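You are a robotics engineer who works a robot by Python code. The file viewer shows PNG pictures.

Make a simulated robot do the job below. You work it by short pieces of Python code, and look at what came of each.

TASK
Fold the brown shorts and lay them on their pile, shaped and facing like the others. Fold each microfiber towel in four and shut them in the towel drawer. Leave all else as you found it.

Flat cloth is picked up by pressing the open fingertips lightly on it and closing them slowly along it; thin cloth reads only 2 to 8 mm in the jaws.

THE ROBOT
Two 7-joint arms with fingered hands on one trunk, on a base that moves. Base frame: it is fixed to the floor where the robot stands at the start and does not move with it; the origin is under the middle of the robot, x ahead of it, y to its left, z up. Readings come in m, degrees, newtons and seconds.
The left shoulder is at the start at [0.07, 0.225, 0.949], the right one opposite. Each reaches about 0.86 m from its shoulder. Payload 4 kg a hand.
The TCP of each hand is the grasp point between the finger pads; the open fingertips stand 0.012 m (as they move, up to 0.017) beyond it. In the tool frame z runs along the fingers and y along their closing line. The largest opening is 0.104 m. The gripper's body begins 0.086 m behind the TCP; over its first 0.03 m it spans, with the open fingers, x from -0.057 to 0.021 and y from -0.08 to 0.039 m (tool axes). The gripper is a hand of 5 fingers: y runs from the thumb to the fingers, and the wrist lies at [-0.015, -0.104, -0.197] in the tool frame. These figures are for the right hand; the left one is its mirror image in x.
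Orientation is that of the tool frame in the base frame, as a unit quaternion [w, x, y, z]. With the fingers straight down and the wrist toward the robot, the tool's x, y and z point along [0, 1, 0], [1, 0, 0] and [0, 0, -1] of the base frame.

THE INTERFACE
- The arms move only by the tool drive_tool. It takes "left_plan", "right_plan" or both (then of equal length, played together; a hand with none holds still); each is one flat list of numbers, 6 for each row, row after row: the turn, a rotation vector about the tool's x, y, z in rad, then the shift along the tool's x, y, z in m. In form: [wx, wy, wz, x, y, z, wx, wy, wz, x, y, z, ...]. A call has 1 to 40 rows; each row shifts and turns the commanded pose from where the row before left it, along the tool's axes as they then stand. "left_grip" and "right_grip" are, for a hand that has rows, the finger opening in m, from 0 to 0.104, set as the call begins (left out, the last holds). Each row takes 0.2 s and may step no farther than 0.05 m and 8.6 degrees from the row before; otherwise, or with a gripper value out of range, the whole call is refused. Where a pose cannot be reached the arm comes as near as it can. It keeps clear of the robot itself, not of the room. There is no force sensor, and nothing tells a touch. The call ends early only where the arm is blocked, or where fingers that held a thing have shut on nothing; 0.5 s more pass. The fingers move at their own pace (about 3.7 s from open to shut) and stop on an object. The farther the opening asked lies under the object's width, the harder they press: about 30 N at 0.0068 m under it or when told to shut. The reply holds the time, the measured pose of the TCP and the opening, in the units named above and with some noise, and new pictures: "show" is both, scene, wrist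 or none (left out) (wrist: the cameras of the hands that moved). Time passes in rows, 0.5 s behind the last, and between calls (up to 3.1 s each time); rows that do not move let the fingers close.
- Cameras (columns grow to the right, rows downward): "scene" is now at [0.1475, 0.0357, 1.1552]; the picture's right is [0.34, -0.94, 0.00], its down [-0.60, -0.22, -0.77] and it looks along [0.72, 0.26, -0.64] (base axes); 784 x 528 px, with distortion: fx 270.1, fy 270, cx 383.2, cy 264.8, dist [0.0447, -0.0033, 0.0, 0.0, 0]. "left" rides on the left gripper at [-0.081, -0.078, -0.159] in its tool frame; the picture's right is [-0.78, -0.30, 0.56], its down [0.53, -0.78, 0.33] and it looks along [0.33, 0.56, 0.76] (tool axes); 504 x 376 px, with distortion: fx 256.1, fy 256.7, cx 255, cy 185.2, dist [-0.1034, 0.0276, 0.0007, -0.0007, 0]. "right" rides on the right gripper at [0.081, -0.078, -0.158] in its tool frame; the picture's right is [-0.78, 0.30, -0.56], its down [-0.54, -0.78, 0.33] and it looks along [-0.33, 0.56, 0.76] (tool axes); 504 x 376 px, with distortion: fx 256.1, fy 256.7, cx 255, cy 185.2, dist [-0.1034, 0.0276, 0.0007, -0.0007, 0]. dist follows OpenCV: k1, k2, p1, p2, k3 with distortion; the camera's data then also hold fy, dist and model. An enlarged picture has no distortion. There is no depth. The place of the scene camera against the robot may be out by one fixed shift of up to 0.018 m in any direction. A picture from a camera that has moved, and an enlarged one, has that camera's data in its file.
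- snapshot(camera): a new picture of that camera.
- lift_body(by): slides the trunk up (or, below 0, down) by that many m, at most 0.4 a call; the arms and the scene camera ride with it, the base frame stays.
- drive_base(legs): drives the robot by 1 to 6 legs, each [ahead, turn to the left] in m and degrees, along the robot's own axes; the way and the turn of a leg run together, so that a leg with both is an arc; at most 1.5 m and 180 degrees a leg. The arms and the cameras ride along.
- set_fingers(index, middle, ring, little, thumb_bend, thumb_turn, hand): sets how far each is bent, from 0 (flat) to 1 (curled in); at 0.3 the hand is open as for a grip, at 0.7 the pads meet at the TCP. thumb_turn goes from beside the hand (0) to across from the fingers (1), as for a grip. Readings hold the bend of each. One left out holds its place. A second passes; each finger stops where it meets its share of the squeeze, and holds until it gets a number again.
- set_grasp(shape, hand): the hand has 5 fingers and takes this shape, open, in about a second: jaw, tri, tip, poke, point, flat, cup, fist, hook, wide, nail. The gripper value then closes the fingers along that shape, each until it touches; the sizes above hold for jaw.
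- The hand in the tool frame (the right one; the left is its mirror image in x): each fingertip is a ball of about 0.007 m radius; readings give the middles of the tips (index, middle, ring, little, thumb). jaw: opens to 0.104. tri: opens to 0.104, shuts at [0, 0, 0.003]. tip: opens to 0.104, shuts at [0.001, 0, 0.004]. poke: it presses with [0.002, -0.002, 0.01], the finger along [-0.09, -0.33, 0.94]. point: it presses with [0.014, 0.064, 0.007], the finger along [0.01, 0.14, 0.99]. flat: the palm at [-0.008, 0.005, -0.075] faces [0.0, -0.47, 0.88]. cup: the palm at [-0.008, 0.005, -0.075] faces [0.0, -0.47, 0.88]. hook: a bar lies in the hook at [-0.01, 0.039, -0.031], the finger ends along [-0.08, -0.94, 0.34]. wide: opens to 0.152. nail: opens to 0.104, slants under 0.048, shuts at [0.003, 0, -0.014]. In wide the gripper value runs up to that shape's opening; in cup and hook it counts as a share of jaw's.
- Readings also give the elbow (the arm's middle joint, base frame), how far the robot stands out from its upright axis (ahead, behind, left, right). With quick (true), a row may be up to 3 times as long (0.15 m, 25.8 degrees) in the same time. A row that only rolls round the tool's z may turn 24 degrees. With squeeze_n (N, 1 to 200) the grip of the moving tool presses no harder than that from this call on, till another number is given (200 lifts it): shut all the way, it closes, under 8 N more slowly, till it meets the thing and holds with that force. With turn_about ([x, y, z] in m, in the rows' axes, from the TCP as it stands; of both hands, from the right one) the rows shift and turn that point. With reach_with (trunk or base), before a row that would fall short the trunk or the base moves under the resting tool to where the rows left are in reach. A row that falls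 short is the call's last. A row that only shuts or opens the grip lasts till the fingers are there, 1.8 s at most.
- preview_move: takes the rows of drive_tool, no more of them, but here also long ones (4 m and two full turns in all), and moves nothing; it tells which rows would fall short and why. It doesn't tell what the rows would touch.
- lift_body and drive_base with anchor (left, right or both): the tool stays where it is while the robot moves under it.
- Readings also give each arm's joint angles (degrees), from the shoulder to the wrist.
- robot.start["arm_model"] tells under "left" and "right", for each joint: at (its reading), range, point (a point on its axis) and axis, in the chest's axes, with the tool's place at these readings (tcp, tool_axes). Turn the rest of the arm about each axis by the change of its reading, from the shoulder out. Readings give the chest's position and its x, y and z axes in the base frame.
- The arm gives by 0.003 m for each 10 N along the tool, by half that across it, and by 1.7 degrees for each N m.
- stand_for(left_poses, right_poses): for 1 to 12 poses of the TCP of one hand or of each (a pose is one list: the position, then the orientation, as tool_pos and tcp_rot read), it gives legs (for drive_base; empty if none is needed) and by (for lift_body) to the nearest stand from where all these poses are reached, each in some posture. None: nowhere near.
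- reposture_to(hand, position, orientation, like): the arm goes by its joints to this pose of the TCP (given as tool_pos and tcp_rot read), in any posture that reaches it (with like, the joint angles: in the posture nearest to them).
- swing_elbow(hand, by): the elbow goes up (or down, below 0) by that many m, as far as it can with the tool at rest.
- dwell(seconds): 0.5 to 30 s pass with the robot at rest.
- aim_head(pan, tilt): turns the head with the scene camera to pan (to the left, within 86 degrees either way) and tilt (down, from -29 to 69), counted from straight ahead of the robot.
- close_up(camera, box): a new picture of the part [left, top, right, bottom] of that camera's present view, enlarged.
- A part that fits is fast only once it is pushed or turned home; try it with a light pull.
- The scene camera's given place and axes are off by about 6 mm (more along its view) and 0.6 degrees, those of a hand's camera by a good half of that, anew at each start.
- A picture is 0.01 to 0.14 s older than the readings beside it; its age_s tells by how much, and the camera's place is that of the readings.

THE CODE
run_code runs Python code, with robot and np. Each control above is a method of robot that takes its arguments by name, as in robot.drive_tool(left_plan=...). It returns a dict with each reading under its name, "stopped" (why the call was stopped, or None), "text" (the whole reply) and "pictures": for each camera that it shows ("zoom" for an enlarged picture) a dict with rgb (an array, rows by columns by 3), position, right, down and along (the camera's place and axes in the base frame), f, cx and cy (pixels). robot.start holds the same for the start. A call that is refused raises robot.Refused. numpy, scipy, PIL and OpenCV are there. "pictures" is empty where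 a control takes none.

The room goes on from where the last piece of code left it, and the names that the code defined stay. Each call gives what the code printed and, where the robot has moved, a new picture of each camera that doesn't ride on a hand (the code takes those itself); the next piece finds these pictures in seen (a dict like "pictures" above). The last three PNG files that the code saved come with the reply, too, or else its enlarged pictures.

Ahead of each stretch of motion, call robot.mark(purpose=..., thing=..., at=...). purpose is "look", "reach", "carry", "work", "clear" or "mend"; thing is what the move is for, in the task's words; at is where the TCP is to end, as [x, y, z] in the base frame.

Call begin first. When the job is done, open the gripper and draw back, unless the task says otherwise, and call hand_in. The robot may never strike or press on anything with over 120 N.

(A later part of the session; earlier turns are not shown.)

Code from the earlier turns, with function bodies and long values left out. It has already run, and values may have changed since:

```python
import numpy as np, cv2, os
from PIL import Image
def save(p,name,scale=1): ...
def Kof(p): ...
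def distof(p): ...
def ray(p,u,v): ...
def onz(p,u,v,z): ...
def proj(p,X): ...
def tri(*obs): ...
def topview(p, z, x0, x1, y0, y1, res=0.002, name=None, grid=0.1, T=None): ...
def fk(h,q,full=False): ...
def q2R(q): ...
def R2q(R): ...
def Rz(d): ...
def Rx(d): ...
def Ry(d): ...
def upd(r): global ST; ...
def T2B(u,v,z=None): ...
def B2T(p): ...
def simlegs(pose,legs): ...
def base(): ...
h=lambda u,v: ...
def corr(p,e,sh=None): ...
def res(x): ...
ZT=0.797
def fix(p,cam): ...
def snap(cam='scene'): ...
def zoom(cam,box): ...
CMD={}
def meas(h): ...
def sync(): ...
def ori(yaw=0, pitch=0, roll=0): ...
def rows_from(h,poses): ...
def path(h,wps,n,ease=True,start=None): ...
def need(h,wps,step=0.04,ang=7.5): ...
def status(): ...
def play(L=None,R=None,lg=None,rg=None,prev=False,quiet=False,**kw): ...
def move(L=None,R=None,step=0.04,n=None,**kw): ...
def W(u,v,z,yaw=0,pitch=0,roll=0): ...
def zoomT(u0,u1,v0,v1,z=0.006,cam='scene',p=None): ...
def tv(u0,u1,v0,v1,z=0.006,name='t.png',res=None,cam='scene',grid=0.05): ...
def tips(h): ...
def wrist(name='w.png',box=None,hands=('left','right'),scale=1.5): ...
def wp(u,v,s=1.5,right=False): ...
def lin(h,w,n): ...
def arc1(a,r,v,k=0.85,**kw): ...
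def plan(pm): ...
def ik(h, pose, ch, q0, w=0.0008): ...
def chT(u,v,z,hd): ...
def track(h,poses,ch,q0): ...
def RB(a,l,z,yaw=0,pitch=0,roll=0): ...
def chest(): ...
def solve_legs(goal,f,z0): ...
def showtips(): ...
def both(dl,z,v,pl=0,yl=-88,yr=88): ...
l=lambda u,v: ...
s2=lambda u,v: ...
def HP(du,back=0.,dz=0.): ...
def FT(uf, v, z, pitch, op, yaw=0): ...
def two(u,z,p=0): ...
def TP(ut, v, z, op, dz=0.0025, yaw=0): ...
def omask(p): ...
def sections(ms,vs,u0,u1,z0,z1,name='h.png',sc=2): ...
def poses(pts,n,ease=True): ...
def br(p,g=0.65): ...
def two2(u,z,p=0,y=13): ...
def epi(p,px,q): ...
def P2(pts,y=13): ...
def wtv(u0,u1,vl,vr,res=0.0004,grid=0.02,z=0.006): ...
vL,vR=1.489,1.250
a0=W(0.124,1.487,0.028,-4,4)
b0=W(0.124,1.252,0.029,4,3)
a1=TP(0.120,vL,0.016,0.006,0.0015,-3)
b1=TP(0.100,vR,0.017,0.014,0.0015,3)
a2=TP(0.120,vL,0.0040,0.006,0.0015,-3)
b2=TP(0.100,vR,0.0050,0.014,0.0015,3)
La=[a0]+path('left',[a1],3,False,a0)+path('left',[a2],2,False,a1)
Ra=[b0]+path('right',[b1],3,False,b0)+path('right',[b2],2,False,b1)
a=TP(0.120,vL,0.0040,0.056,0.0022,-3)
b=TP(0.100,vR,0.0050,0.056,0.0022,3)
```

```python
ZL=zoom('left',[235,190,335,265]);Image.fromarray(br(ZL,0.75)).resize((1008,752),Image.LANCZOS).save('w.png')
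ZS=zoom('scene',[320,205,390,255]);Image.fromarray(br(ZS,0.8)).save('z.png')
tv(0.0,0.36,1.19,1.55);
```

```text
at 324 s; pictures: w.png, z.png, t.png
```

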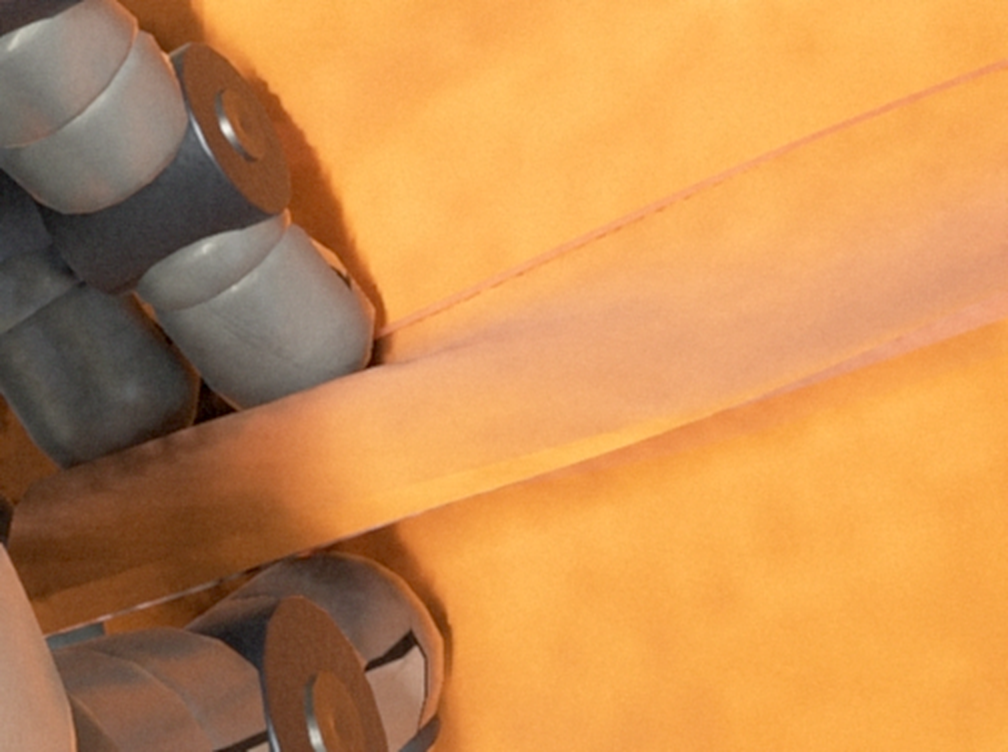

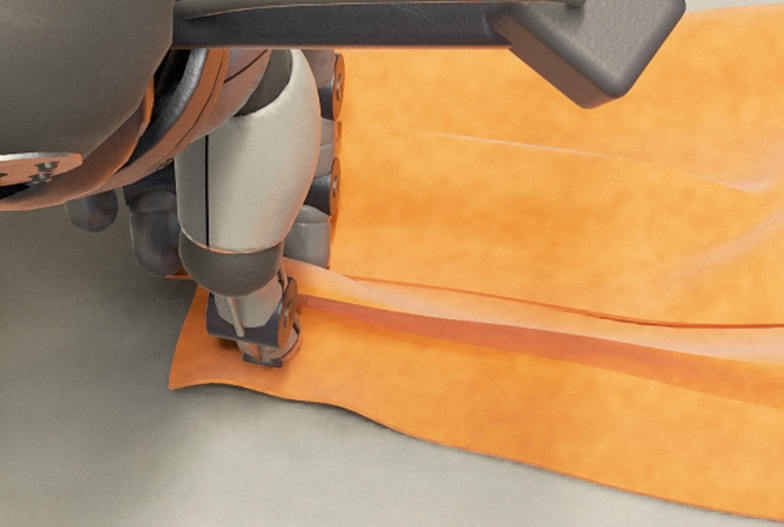

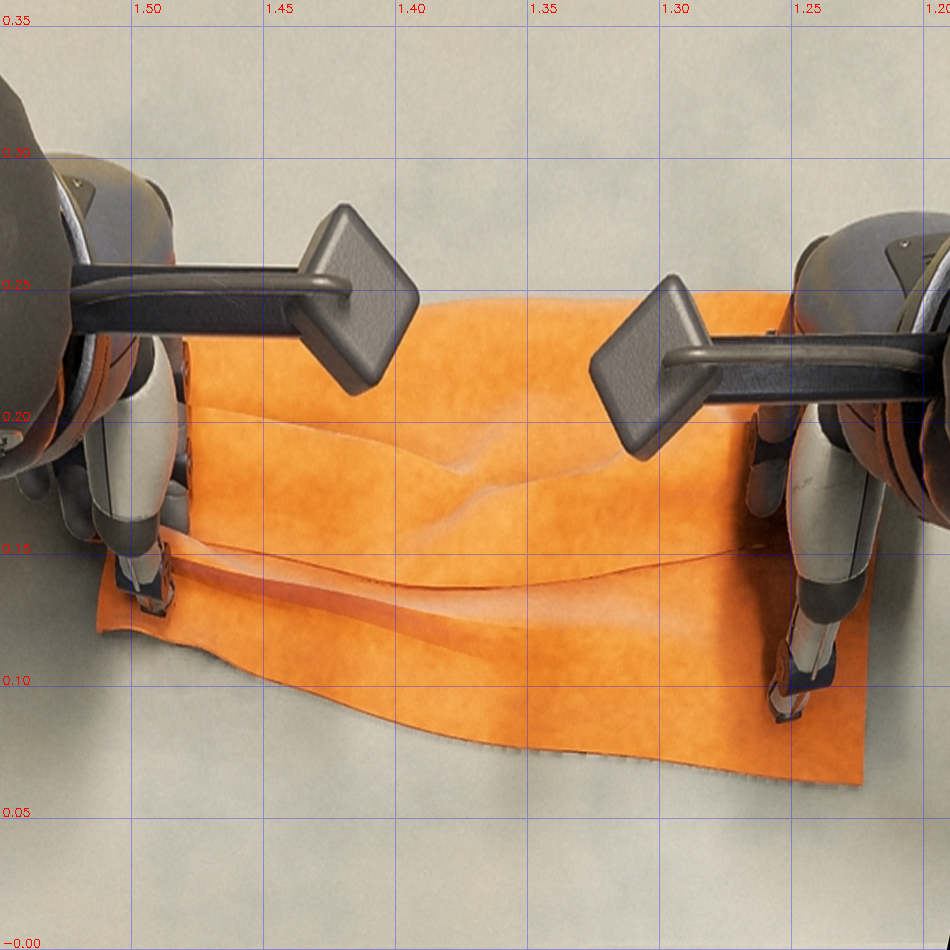

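```python
a=CMD['left']
b0=W(0.136,1.252,0.036,3,1);b1=W(0.111,1.250,0.034,3,0);b2=W(0.110,1.250,0.0140,3,-0.6)
Ra=lin('right',b0,3)+path('right',[b1],3,False,b0)+path('right',[b2],3,False,b1)
play(L=[a]*len(Ra),R=Ra,lg=0.004)
showtips()
wtv(0.04,0.30,(1.36,1.56),(1.18,1.38))
wrist('z.png',box=[215,130,375,290],scale=1.2);
```

```text
left T [0.155  1.4877 0.8136] err [-0.0003  0.0006  0.0015] ang 0.1 open 0.0 bend [0.7, 0.71, 0.72, 0.72, 0.69, 1.0] q [76.6, 33.1, -96.3, 99.4, 37.7, -66.6, 78.6] elb [-0.0776  1.7856  1.073 ]
right T [0.1109 1.2497 0.8127] err [ 0.0009 -0.0003  0.0017] ang 0.4 open 0.057 bend [0.48, 0.49, 0.49, 0.48, 0.47, 1.0] q [62.8, 43.1, -79.9, 108.8, 35.4, -70.9, 66.3] elb [-0.1477  0.9622  1.029 ]
t 326.6 stopped None base [-0.4365  1.4048  1.1418] hdg -1.5
left [[0.1564 1.4819 0.0057]
 [0.1577 1.4986 0.0054]
 [0.1554 1.5162 0.0101]
 [0.1431 1.4883 0.0062]] [[-0.0057, 0.0015, 0.004], [0.011, 0.002, 0.0043], [0.0285, -0.0011, -0.0005], [0.0429, 0.0026, -0.0126], [0.0, -0.0121, 0.003]]
right [[0.1456 1.2572 0.0056]
 [0.1463 1.2403 0.004 ]
 [0.1476 1.2239 0.0085]
 [0.0755 1.2486 0.005 ]] [[0.0057, 0.035, 0.003], [-0.0112, 0.0348, 0.0046], [-0.0276, 0.0353, 0.0001], [-0.0425, 0.0379, -0.0122], [0.0008, -0.0354, 0.0038]]
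at 327 s; pictures: scene, w.png, z.png
```

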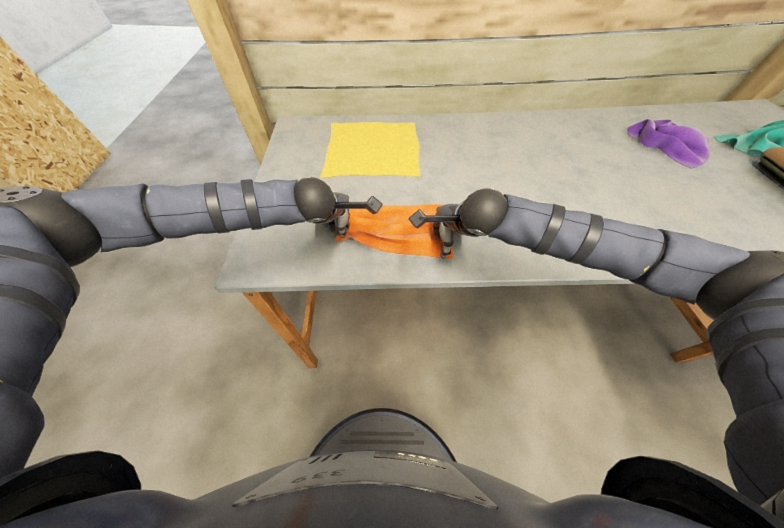

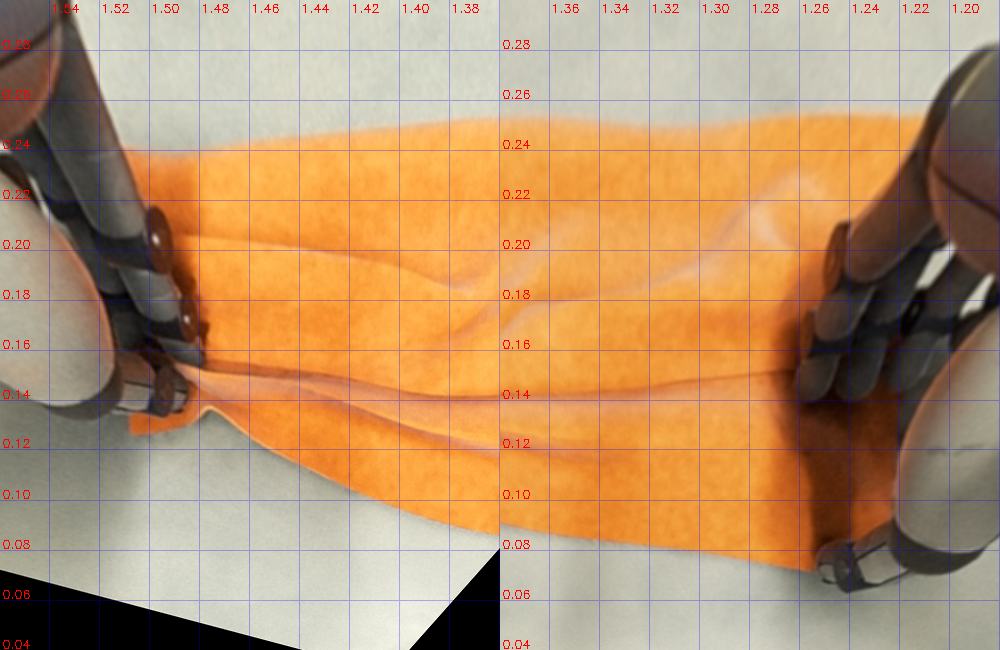

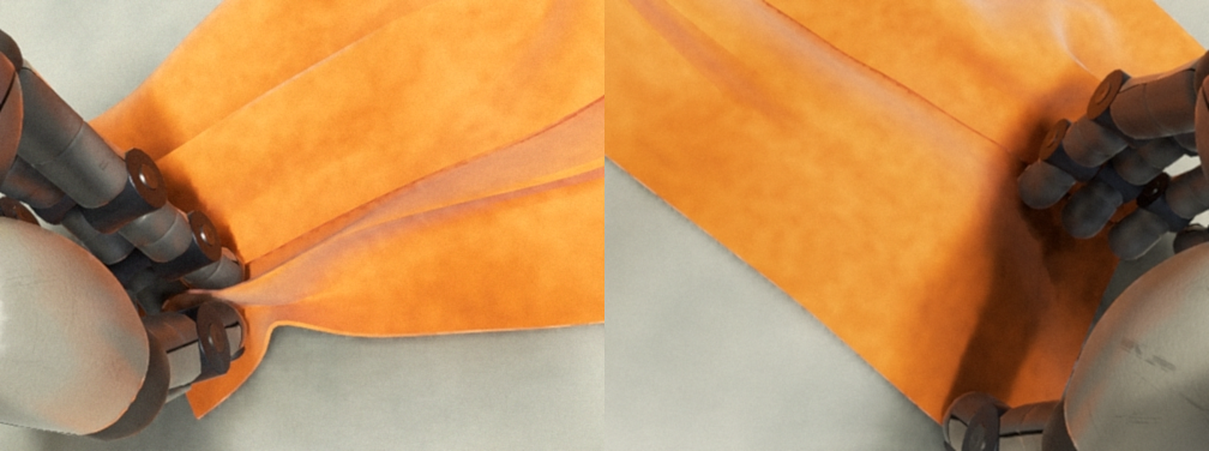

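```python
b=W(0.118,1.250,0.0140,3,-0.8)
play(R=lin('right',b,9)+[b],rg=0.004)
showtips()
wtv(0.04,0.30,(1.36,1.56),(1.18,1.38))
wrist('z.png',box=[215,130,375,290],scale=1.2);
```

```text
left T [0.1548 1.4876 0.8137] err [-0.0005  0.0005  0.0016] ang 0.1 open 0.0 bend [0.7, 0.71, 0.72, 0.72, 0.69, 1.0] q [76.6, 33.1, -96.3, 99.4, 37.8, -66.6, 78.6] elb [-0.0776  1.7856  1.073 ]
right T [0.1173 1.2506 0.8128] err [-0.0007  0.0006  0.0018] ang 0.3 open 0.0015 bend [0.7, 0.7, 0.71, 0.71, 0.69, 1.0] q [63.1, 42.4, -79.6, 107.2, 36.4, -70.4, 65.3] elb [-0.1453  0.9649  1.029 ]
t 331.0 stopped None base [-0.4366  1.4048  1.1417] hdg -1.5
left [[0.1561 1.4819 0.0058]
 [0.1575 1.4985 0.0055]
 [0.1552 1.5162 0.0102]
 [0.1428 1.4883 0.0063]] [[-0.0057, 0.0015, 0.004], [0.011, 0.002, 0.0043], [0.0285, -0.0011, -0.0005], [0.0429, 0.0026, -0.0126], [0.0, -0.0121, 0.003]]
right [[0.1234 1.2567 0.0043]
 [0.1247 1.2401 0.0055]
 [0.1209 1.2228 0.008 ]
 [0.1084 1.2501 0.0059]] [[0.0058, 0.0065, 0.0045], [-0.0108, 0.0068, 0.0032], [-0.0279, 0.0021, 0.0007], [-0.0432, 0.0032, -0.0118], [0.0, -0.0089, 0.003]]
at 331 s; pictures: scene, w.png, z.png
```

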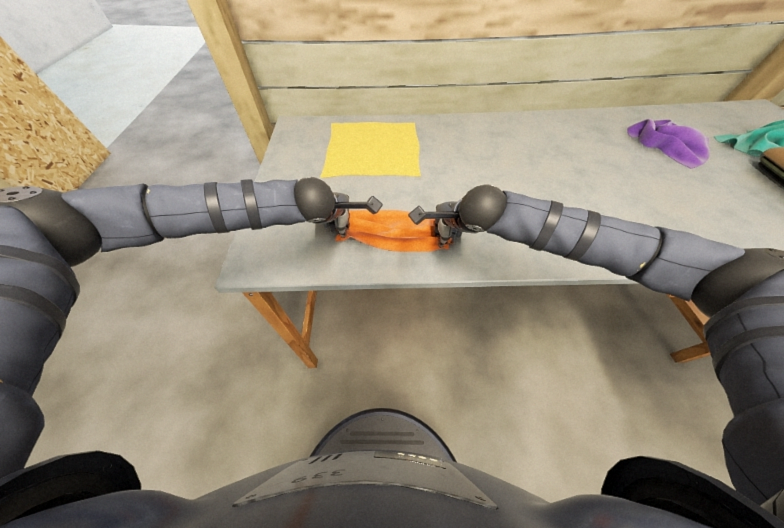

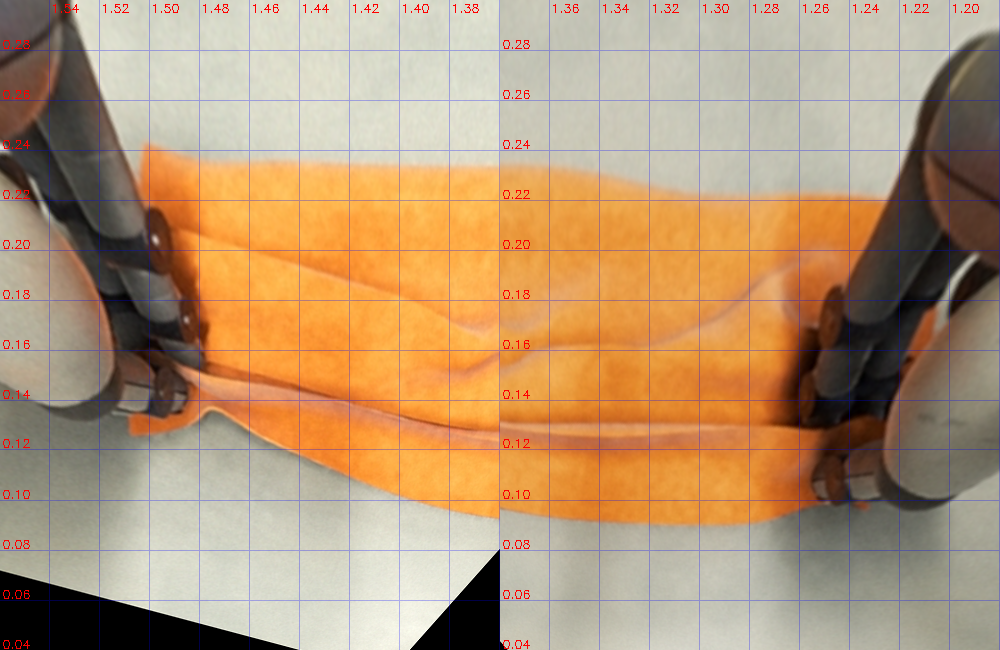

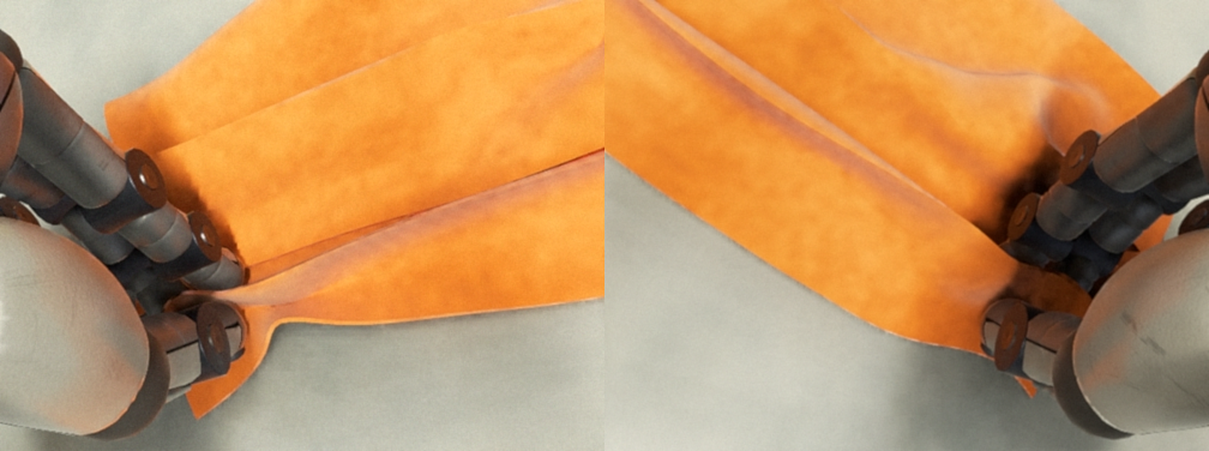

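```python
vL,vR=1.488,1.250
a,b=two2(0.125,0.095,0,y=3)
move(L=[a],R=[b],n=7)
wrist(box=[200,110,420,320],scale=1.2)
ZS=zoom('scene',[310,170,470,270]);Image.fromarray(ZS['rgb']).save('z.png')
```

```text
left T [0.1247 1.4884 0.8918] err [-0.0003  0.0004 -0.0002] ang 0.2 open 0.0 bend [0.7, 0.71, 0.72, 0.72, 0.69, 1.0] q [84.1, 36.4, -92.3, 109.3, 47.5, -75.8, 77.5] elb [-0.0804  1.8012  1.113 ]
right T [0.1251 1.2504 0.8908] err [ 0.0001  0.0004 -0.0012] ang 0.2 open 0.0015 bend [0.7, 0.7, 0.71, 0.71, 0.69, 1.0] q [71.1, 42.9, -76.1, 110.0, 45.0, -77.5, 62.6] elb [-0.1326  0.9621  1.064 ]
t 332.9 stopped None base [-0.4355  1.4047  1.1418] hdg -1.5
at 334 s; pictures: scene, w.png, z.png
```

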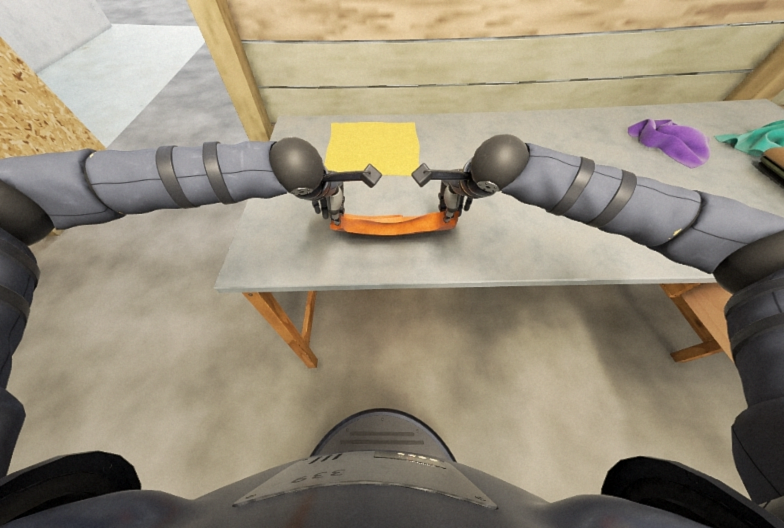

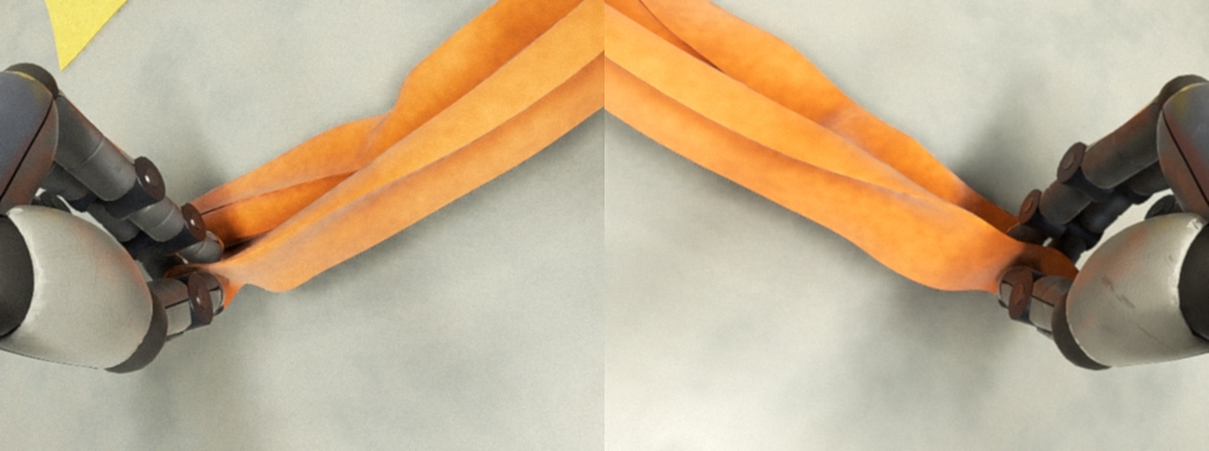

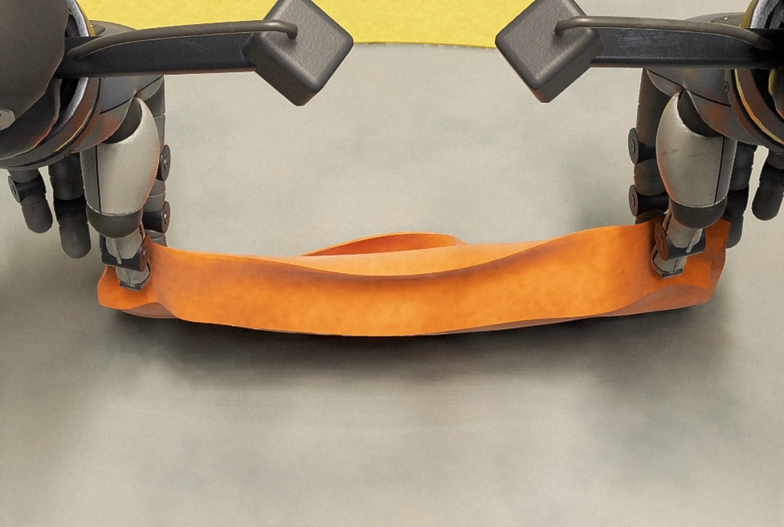

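```python
a,b=two2(0.09,0.305,-3,y=3)
move(L=[a],R=[b],n=12)
PW=wrist(scale=1.5)
ZS=zoom('scene',[290,100,500,280]);Image.fromarray(ZS['rgb']).save('z.png')
```

```text
left T [0.0897 1.4881 1.1022] err [-0.0003  0.0001  0.0002] ang 0.2 open 0.0 bend [0.7, 0.71, 0.72, 0.72, 0.69, 1.0] q [105.0, 35.1, -78.5, 107.8, 75.5, -94.0, 69.3] elb [-0.0853  1.7948  1.219 ]
right T [0.0902 1.2503 1.1003] err [ 0.0002  0.0003 -0.0017] ang 0.2 open 0.0015 bend [0.7, 0.7, 0.71, 0.71, 0.69, 1.0] q [92.3, 39.7, -62.9, 109.0, 70.0, -100.3, 57.9] elb [-0.1105  0.975   1.162 ]
t 337.2 stopped None base [-0.4357  1.4046  1.142 ] hdg -1.5
at 339 s; pictures: scene, w.png, z.png
```

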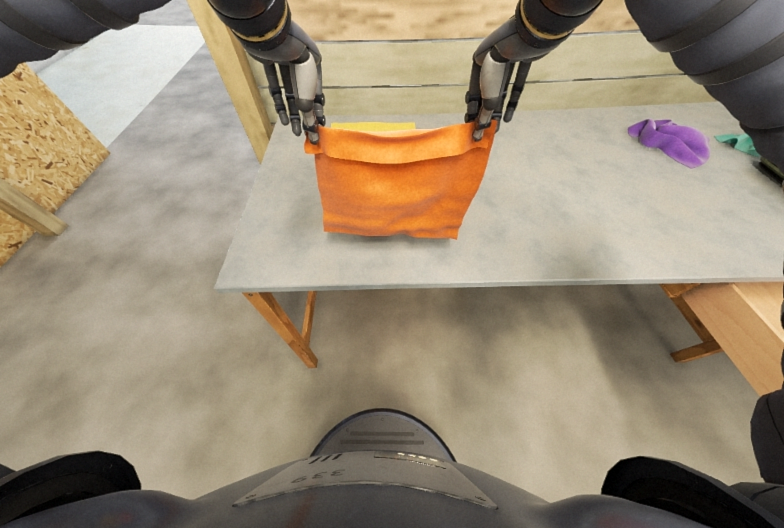

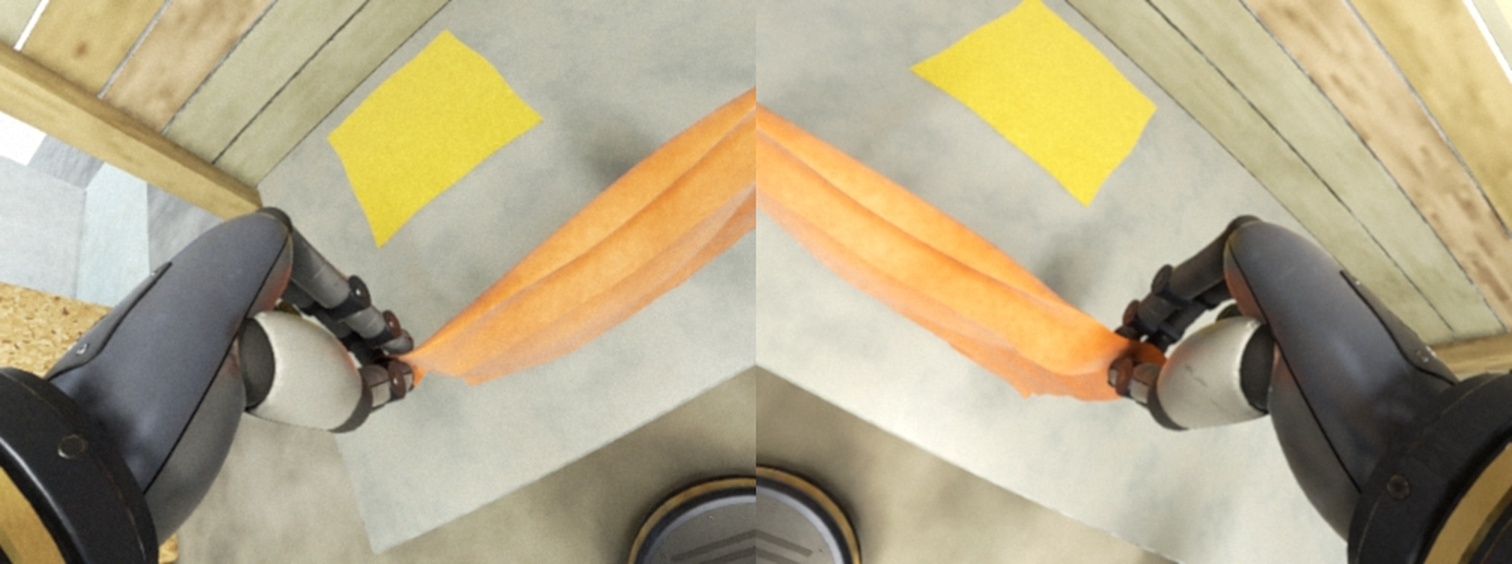

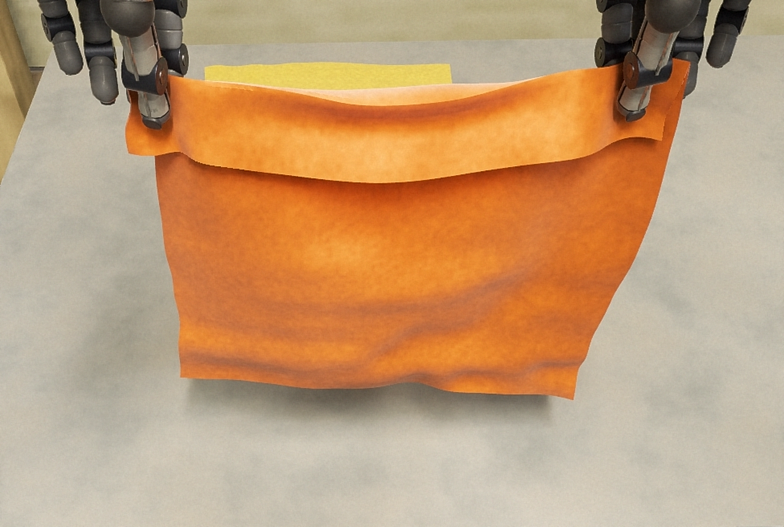

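```python
ZL=zoom('left',[262,60,504,270]);ZR=zoom('right',[0,60,242,270])
ims=[]
for Zw,pts in ((ZL,[(181,378),(250,171),(385,183),(300,93),(380,103)]),(ZR,[(574,400),(520,167),(385,183),(480,95),(380,103)])):
    im=Zw['rgb'].copy();im=cv2.resize(im,None,fx=1.5,fy=1.5,interpolation=cv2.INTER_CUBIC)
    for k,px in enumerate(pts):
        o,d=ray(ZS,*px);zs=np.arange(0.03,0.10,0.01) if k==0 else np.arange(0.25,0.335,0.01)
        for z in zs:
            X=o+d*(ZT+z-o[2])/d[2];q=proj(Zw,X)[0]*1.5
            if 0<q[0]<756 and 0<q[1]<564:
                col=[(0,0,255),(255,0,0),(0,120,0),(0,0,0),(160,0,160)][k]
                cv2.circle(im,(int(q[0]),int(q[1])),2,col,-1);cv2.putText(im,'%d/%d'%(round(z*100),round(B2T(X)[0]*1000)),(int(q[0])+4,int(q[1])),0,0.35,col)
    ims.append(im)
Image.fromarray(np.hstack(ims)).save('w.png')
```

```text
at 340 s; pictures: w.png
```

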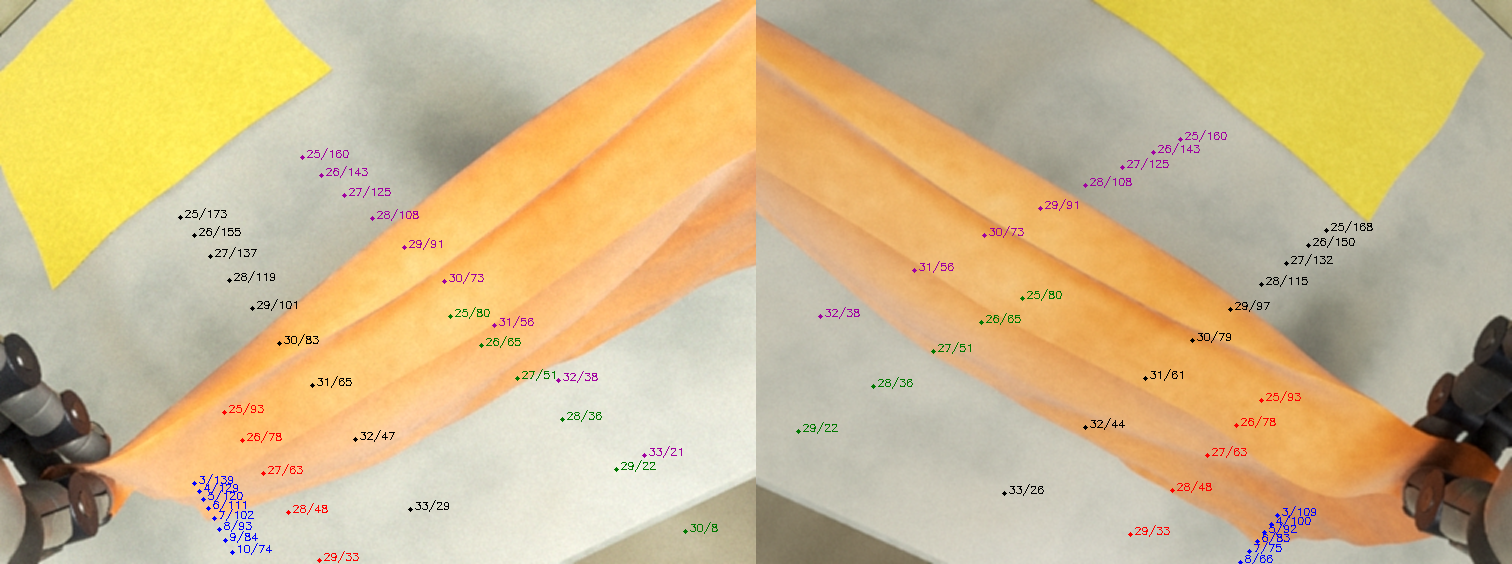

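```python
def leg(pts,n,start=None,y=3,ease=True):
    Lw,Rw=P2(pts,y)
    return path('left',Lw,n,ease,start and start[0]),path('right',Rw,n,ease,start and start[1])
La,Ra=leg([(0.066,0.275,-3),(0.058,0.250,-3)],4)
Lb,Rb=leg([(0.115,0.222,0),(0.18,0.158,0),(0.246,0.094,0)],14,(La[-1],Ra[-1]))
Lc,Rc=leg([(0.22,0.088,-3),(0.192,0.076,-8)],5,(Lb[-1],Rb[-1]))
r=play(L=La+Lb+Lc,R=Ra+Rb+Rc,prev=True)
if 'every row is in reach' in r['text']:
    robot.mark(purpose='work',thing='orange microfiber towel',at=[float(x) for x in W(0.152,vR,0.016)[0]])
    play(L=La+Lb+Lc,R=Ra+Rb+Rc)
    wtv(0.04,0.32,(1.36,1.56),(1.18,1.38))
    tv(0.0,0.36,1.19,1.55)
    wrist('z.png',scale=1.5)
```

```text
every row is in reach
left fingertips at the last pose, as now bent (base frame): [[0.639, 1.449, 0.869], [0.637, 1.466, 0.869], [0.634, 1.483, 0.873], [0.637, 1.497, 0.884], [0.625, 1.455, 0.871]]
right fingertips at the last pose, as now bent (base frame): [[0.676, 1.227, 0.866], [0.68, 1.21, 0.867], [0.678, 1.192, 0.87], [0.685, 1.179, 0.883], [0.662, 1.218, 0.87]]
left T [0.1918 1.488  0.8727] err [-0.0002 -0.     -0.0003] ang 0.3 open 0.0 bend [0.7, 0.71, 0.72, 0.72, 0.7, 1.0] q [83.4, 28.6, -90.5, 85.9, 59.5, -70.5, 61.2] elb [-0.0598  1.7618  1.107 ]
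right T [0.1921 1.2497 0.8709] err [ 0.0001 -0.0003 -0.0021] ang 0.2 open 0.0015 bend [0.7, 0.7, 0.71, 0.71, 0.69, 1.0] q [73.4, 33.2, -75.8, 86.5, 54.1, -74.3, 49.1] elb [-0.0987  1.0077  1.064 ]
t 344.9 stopped None base [-0.4354  1.4045  1.1415] hdg -1.5
at 345 s; pictures: scene, w.png, t.png, z.png
```

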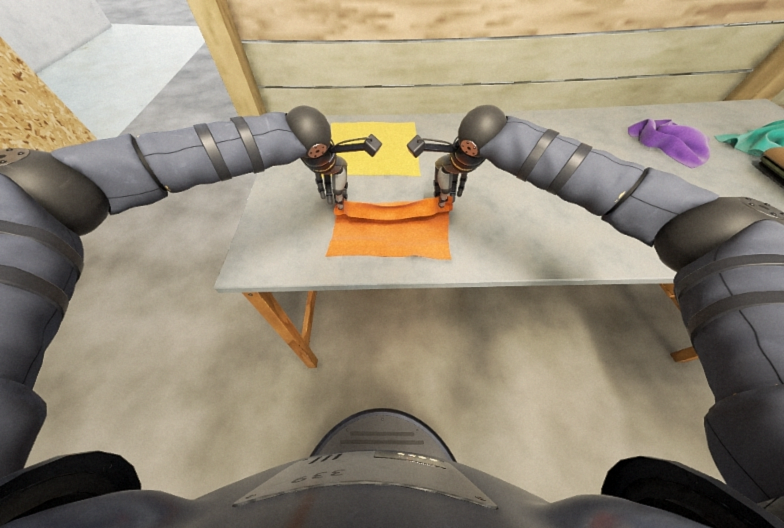

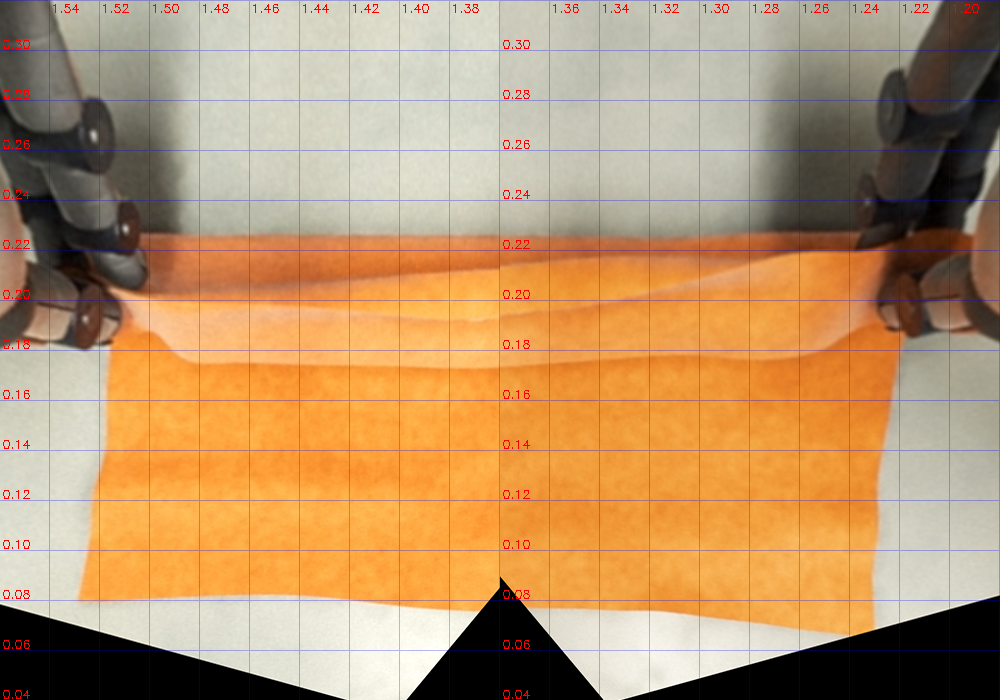

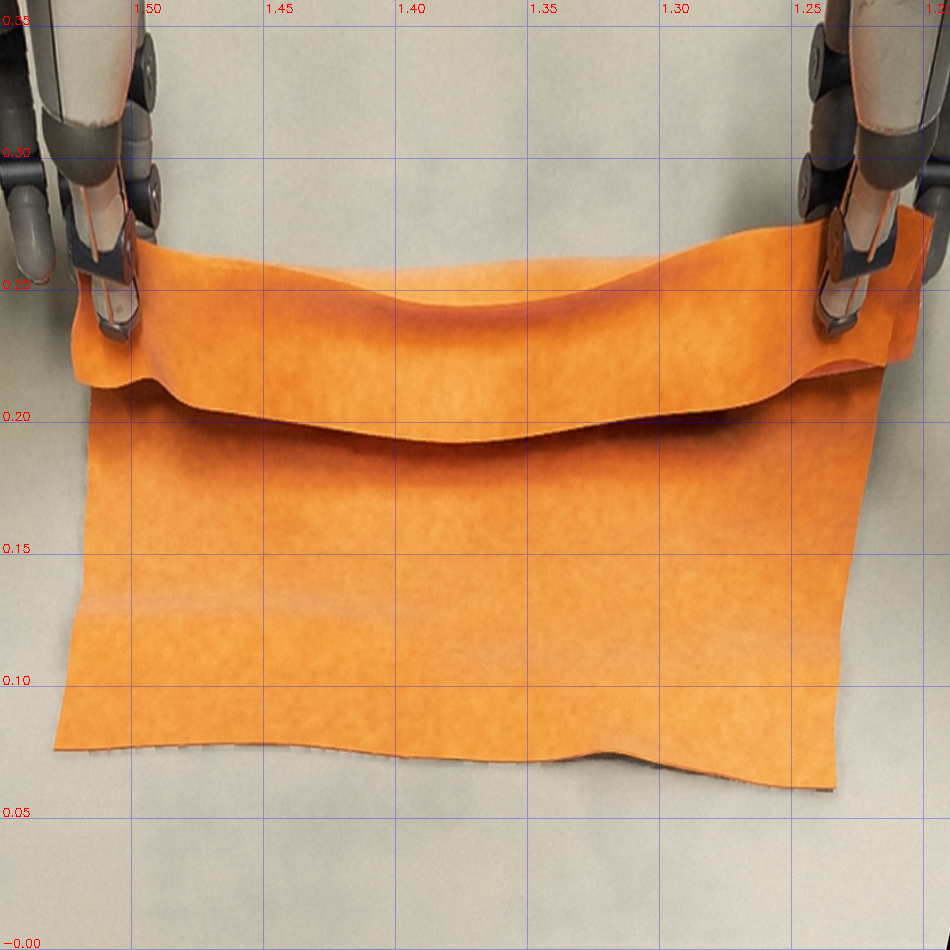

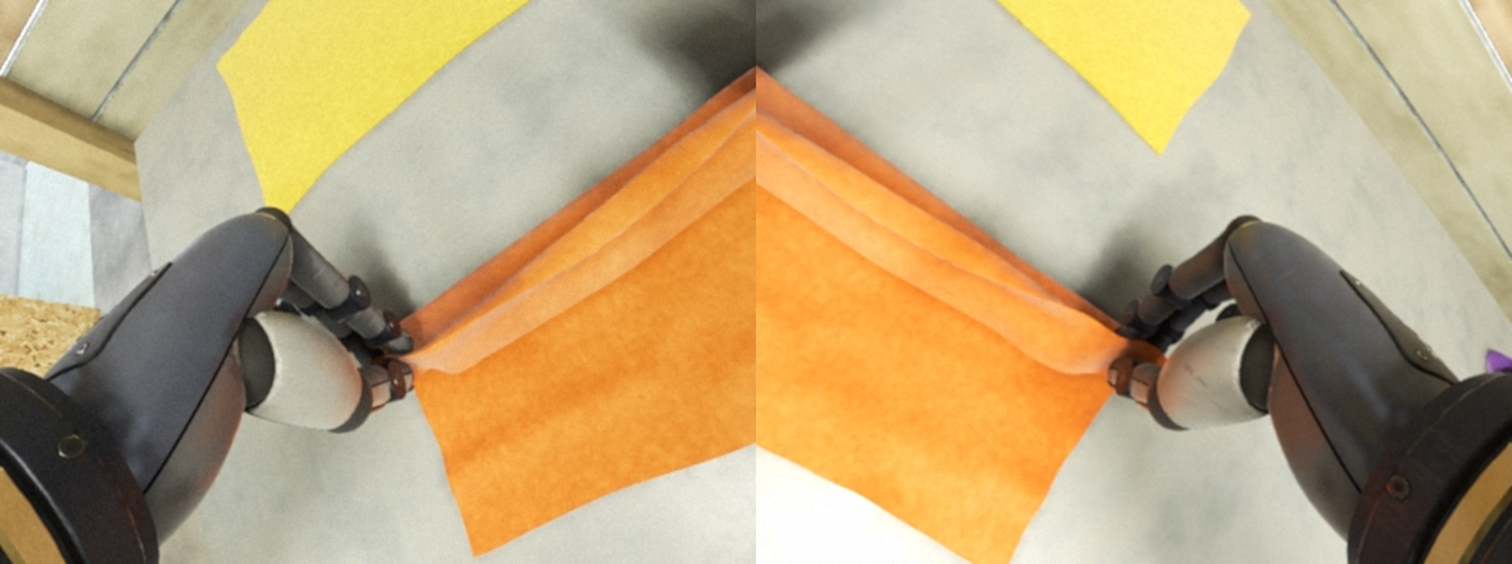

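```python
a=W(0.165,vL,0.054,-3,-36);b=W(0.158,vR,0.055,3,-36)
r=move(L=[a],R=[b],n=6,prev=True)
if 'every row is in reach' in r['text']:
    move(L=[a],R=[b],n=6)
    wtv(0.04,0.32,(1.36,1.56),(1.18,1.38))
    tv(0.0,0.36,1.19,1.55)
    wrist('z.png',scale=1.5)
```

```text
every row is in reach
left fingertips at the last pose, as now bent (base frame): [[0.61, 1.445, 0.846], [0.609, 1.462, 0.846], [0.607, 1.479, 0.851], [0.615, 1.494, 0.859], [0.598, 1.451, 0.855]]
right fingertips at the last pose, as now bent (base frame): [[0.64, 1.221, 0.843], [0.644, 1.205, 0.844], [0.643, 1.187, 0.849], [0.656, 1.175, 0.858], [0.629, 1.213, 0.853]]
left T [0.1648 1.4882 0.8509] err [-0.0002  0.0002 -0.0001] ang 0.3 open 0.0 bend [0.7, 0.71, 0.72, 0.72, 0.7, 1.0] q [81.8, 17.5, -87.8, 59.6, 82.8, -84.8, 40.4] elb [-0.0413  1.7006  1.097 ]
right T [0.1581 1.2507 0.8502] err [ 0.0001  0.0007 -0.0018] ang 0.2 open 0.0015 bend [0.7, 0.7, 0.71, 0.71, 0.69, 1.0] q [75.2, 22.0, -74.9, 62.6, 72.8, -90.9, 34.2] elb [-0.0692  1.0651  1.067 ]
t 346.8 stopped None base [-0.4353  1.4049  1.1421] hdg -1.5
at 347 s; pictures: scene, w.png, t.png, z.png
```

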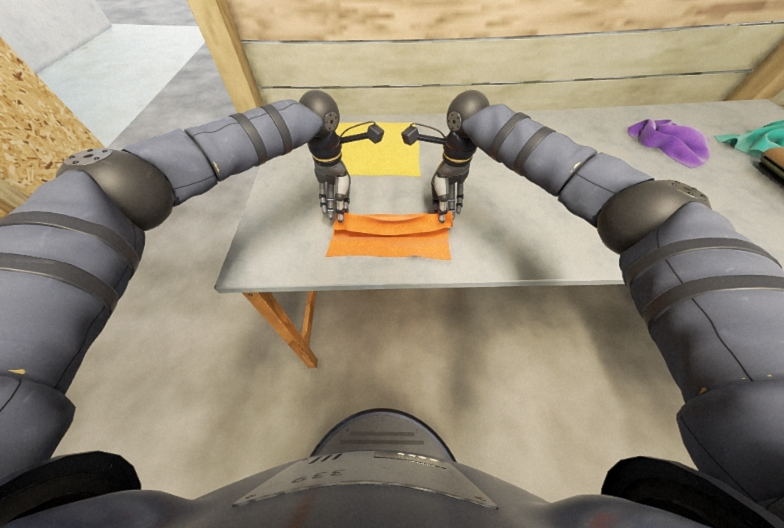

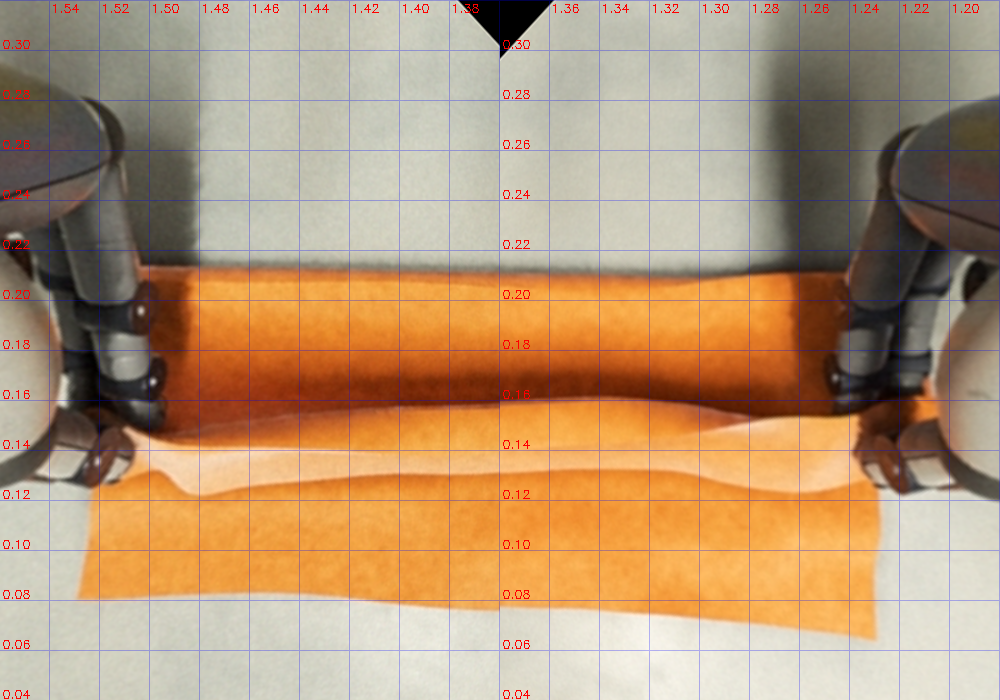

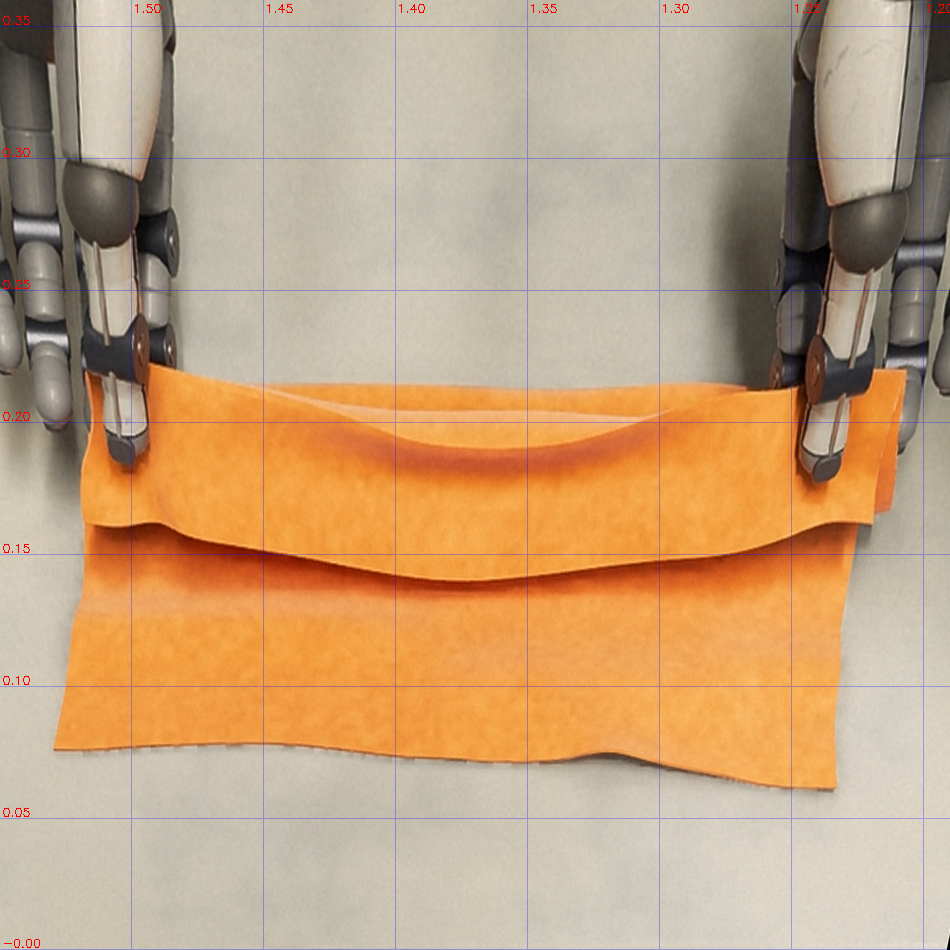

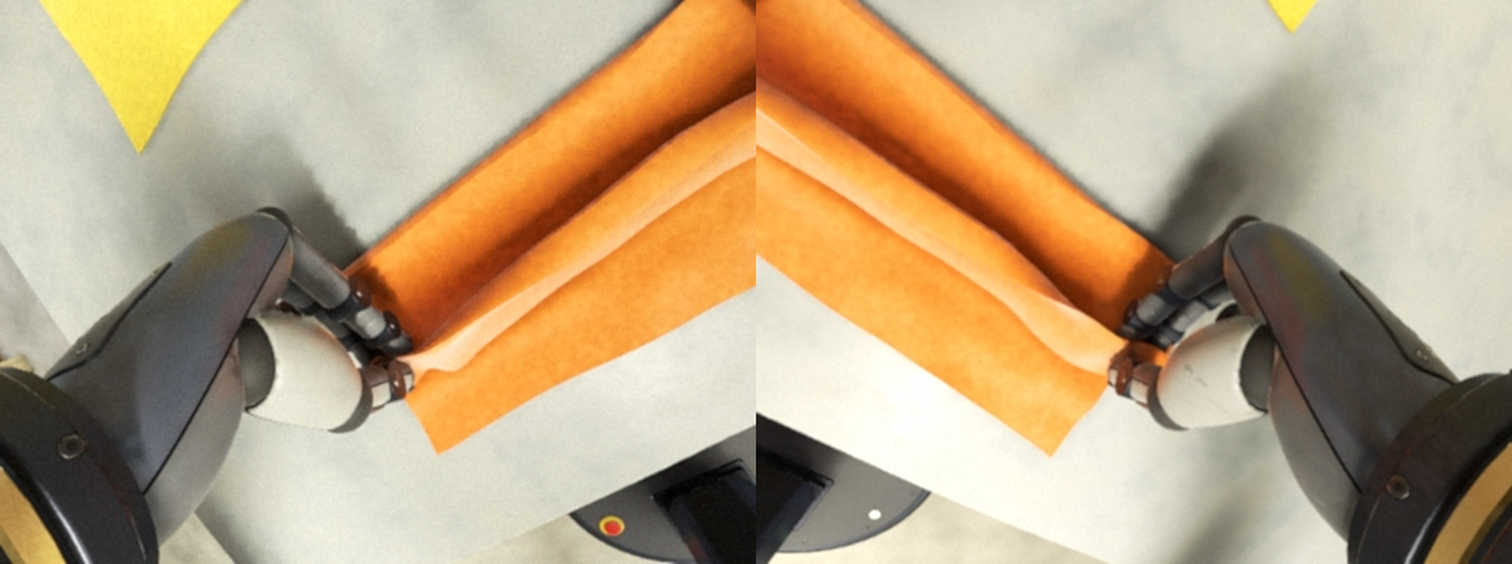

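```python
Lw=[W(0.140,vL,0.053,-3,-32),W(0.130,vL,0.040,-3,-20),W(0.133,vL,0.020,-3,-4)]
Rw=[W(0.135,vR,0.055,3,-32),W(0.126,vR,0.042,3,-20),W(0.130,vR,0.022,3,-4)]
r=move(L=Lw,R=Rw,n=8,prev=True)
if 'every row is in reach' in r['text']:
    move(L=Lw,R=Rw,n=8)
    showtips()
    wtv(0.04,0.26,(1.36,1.56),(1.18,1.38))
    tv(0.0,0.30,1.19,1.55)
    wrist('z.png',box=[200,110,420,320],scale=1.2)
```

```text
every row is in reach
left fingertips at the last pose, as now bent (base frame): [[0.58, 1.441, 0.813], [0.58, 1.458, 0.813], [0.575, 1.475, 0.817], [0.578, 1.489, 0.829], [0.566, 1.447, 0.814]]
right fingertips at the last pose, as now bent (base frame): [[0.615, 1.218, 0.813], [0.619, 1.201, 0.814], [0.616, 1.183, 0.816], [0.623, 1.17, 0.829], [0.601, 1.209, 0.815]]
left T [0.1326 1.4879 0.8171] err [-0.0004 -0.0001  0.0001] ang 0.3 open 0.0 bend [0.7, 0.71, 0.72, 0.72, 0.7, 1.0] q [77.2, 33.7, -95.0, 100.9, 44.9, -69.5, 75.9] elb [-0.0783  1.7877  1.078 ]
right T [0.1305 1.2507 0.8174] err [ 0.0005  0.0007 -0.0016] ang 0.2 open 0.0012 bend [0.7, 0.7, 0.71, 0.71, 0.69, 1.0] q [65.0, 40.3, -78.7, 102.4, 42.0, -71.2, 61.1] elb [-0.1338  0.9744  1.034 ]
t 349.2 stopped None base [-0.4355  1.4049  1.1428] hdg -1.5
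left [[0.1332 1.4814 0.0091]
 [0.1349 1.4988 0.0086]
 [0.133  1.5164 0.0136]
 [0.1192 1.4894 0.0101]] [[-0.0064, 0.0012, 0.0039], [0.011, 0.002, 0.0043], [0.0285, -0.0011, -0.0005], [0.0429, 0.0026, -0.0126], [0.0008, -0.0132, 0.004]]
right [[0.1365 1.257  0.0091]
 [0.1376 1.2403 0.0097]
 [0.133  1.2227 0.0116]
 [0.1214 1.2502 0.011 ]] [[0.006, 0.0066, 0.0039], [-0.0108, 0.0068, 0.0032], [-0.0281, 0.0011, 0.0017], [-0.0432, 0.0032, -0.0118], [0.0, -0.0089, 0.003]]
at 349 s; pictures: scene, w.png, t.png, z.png
```

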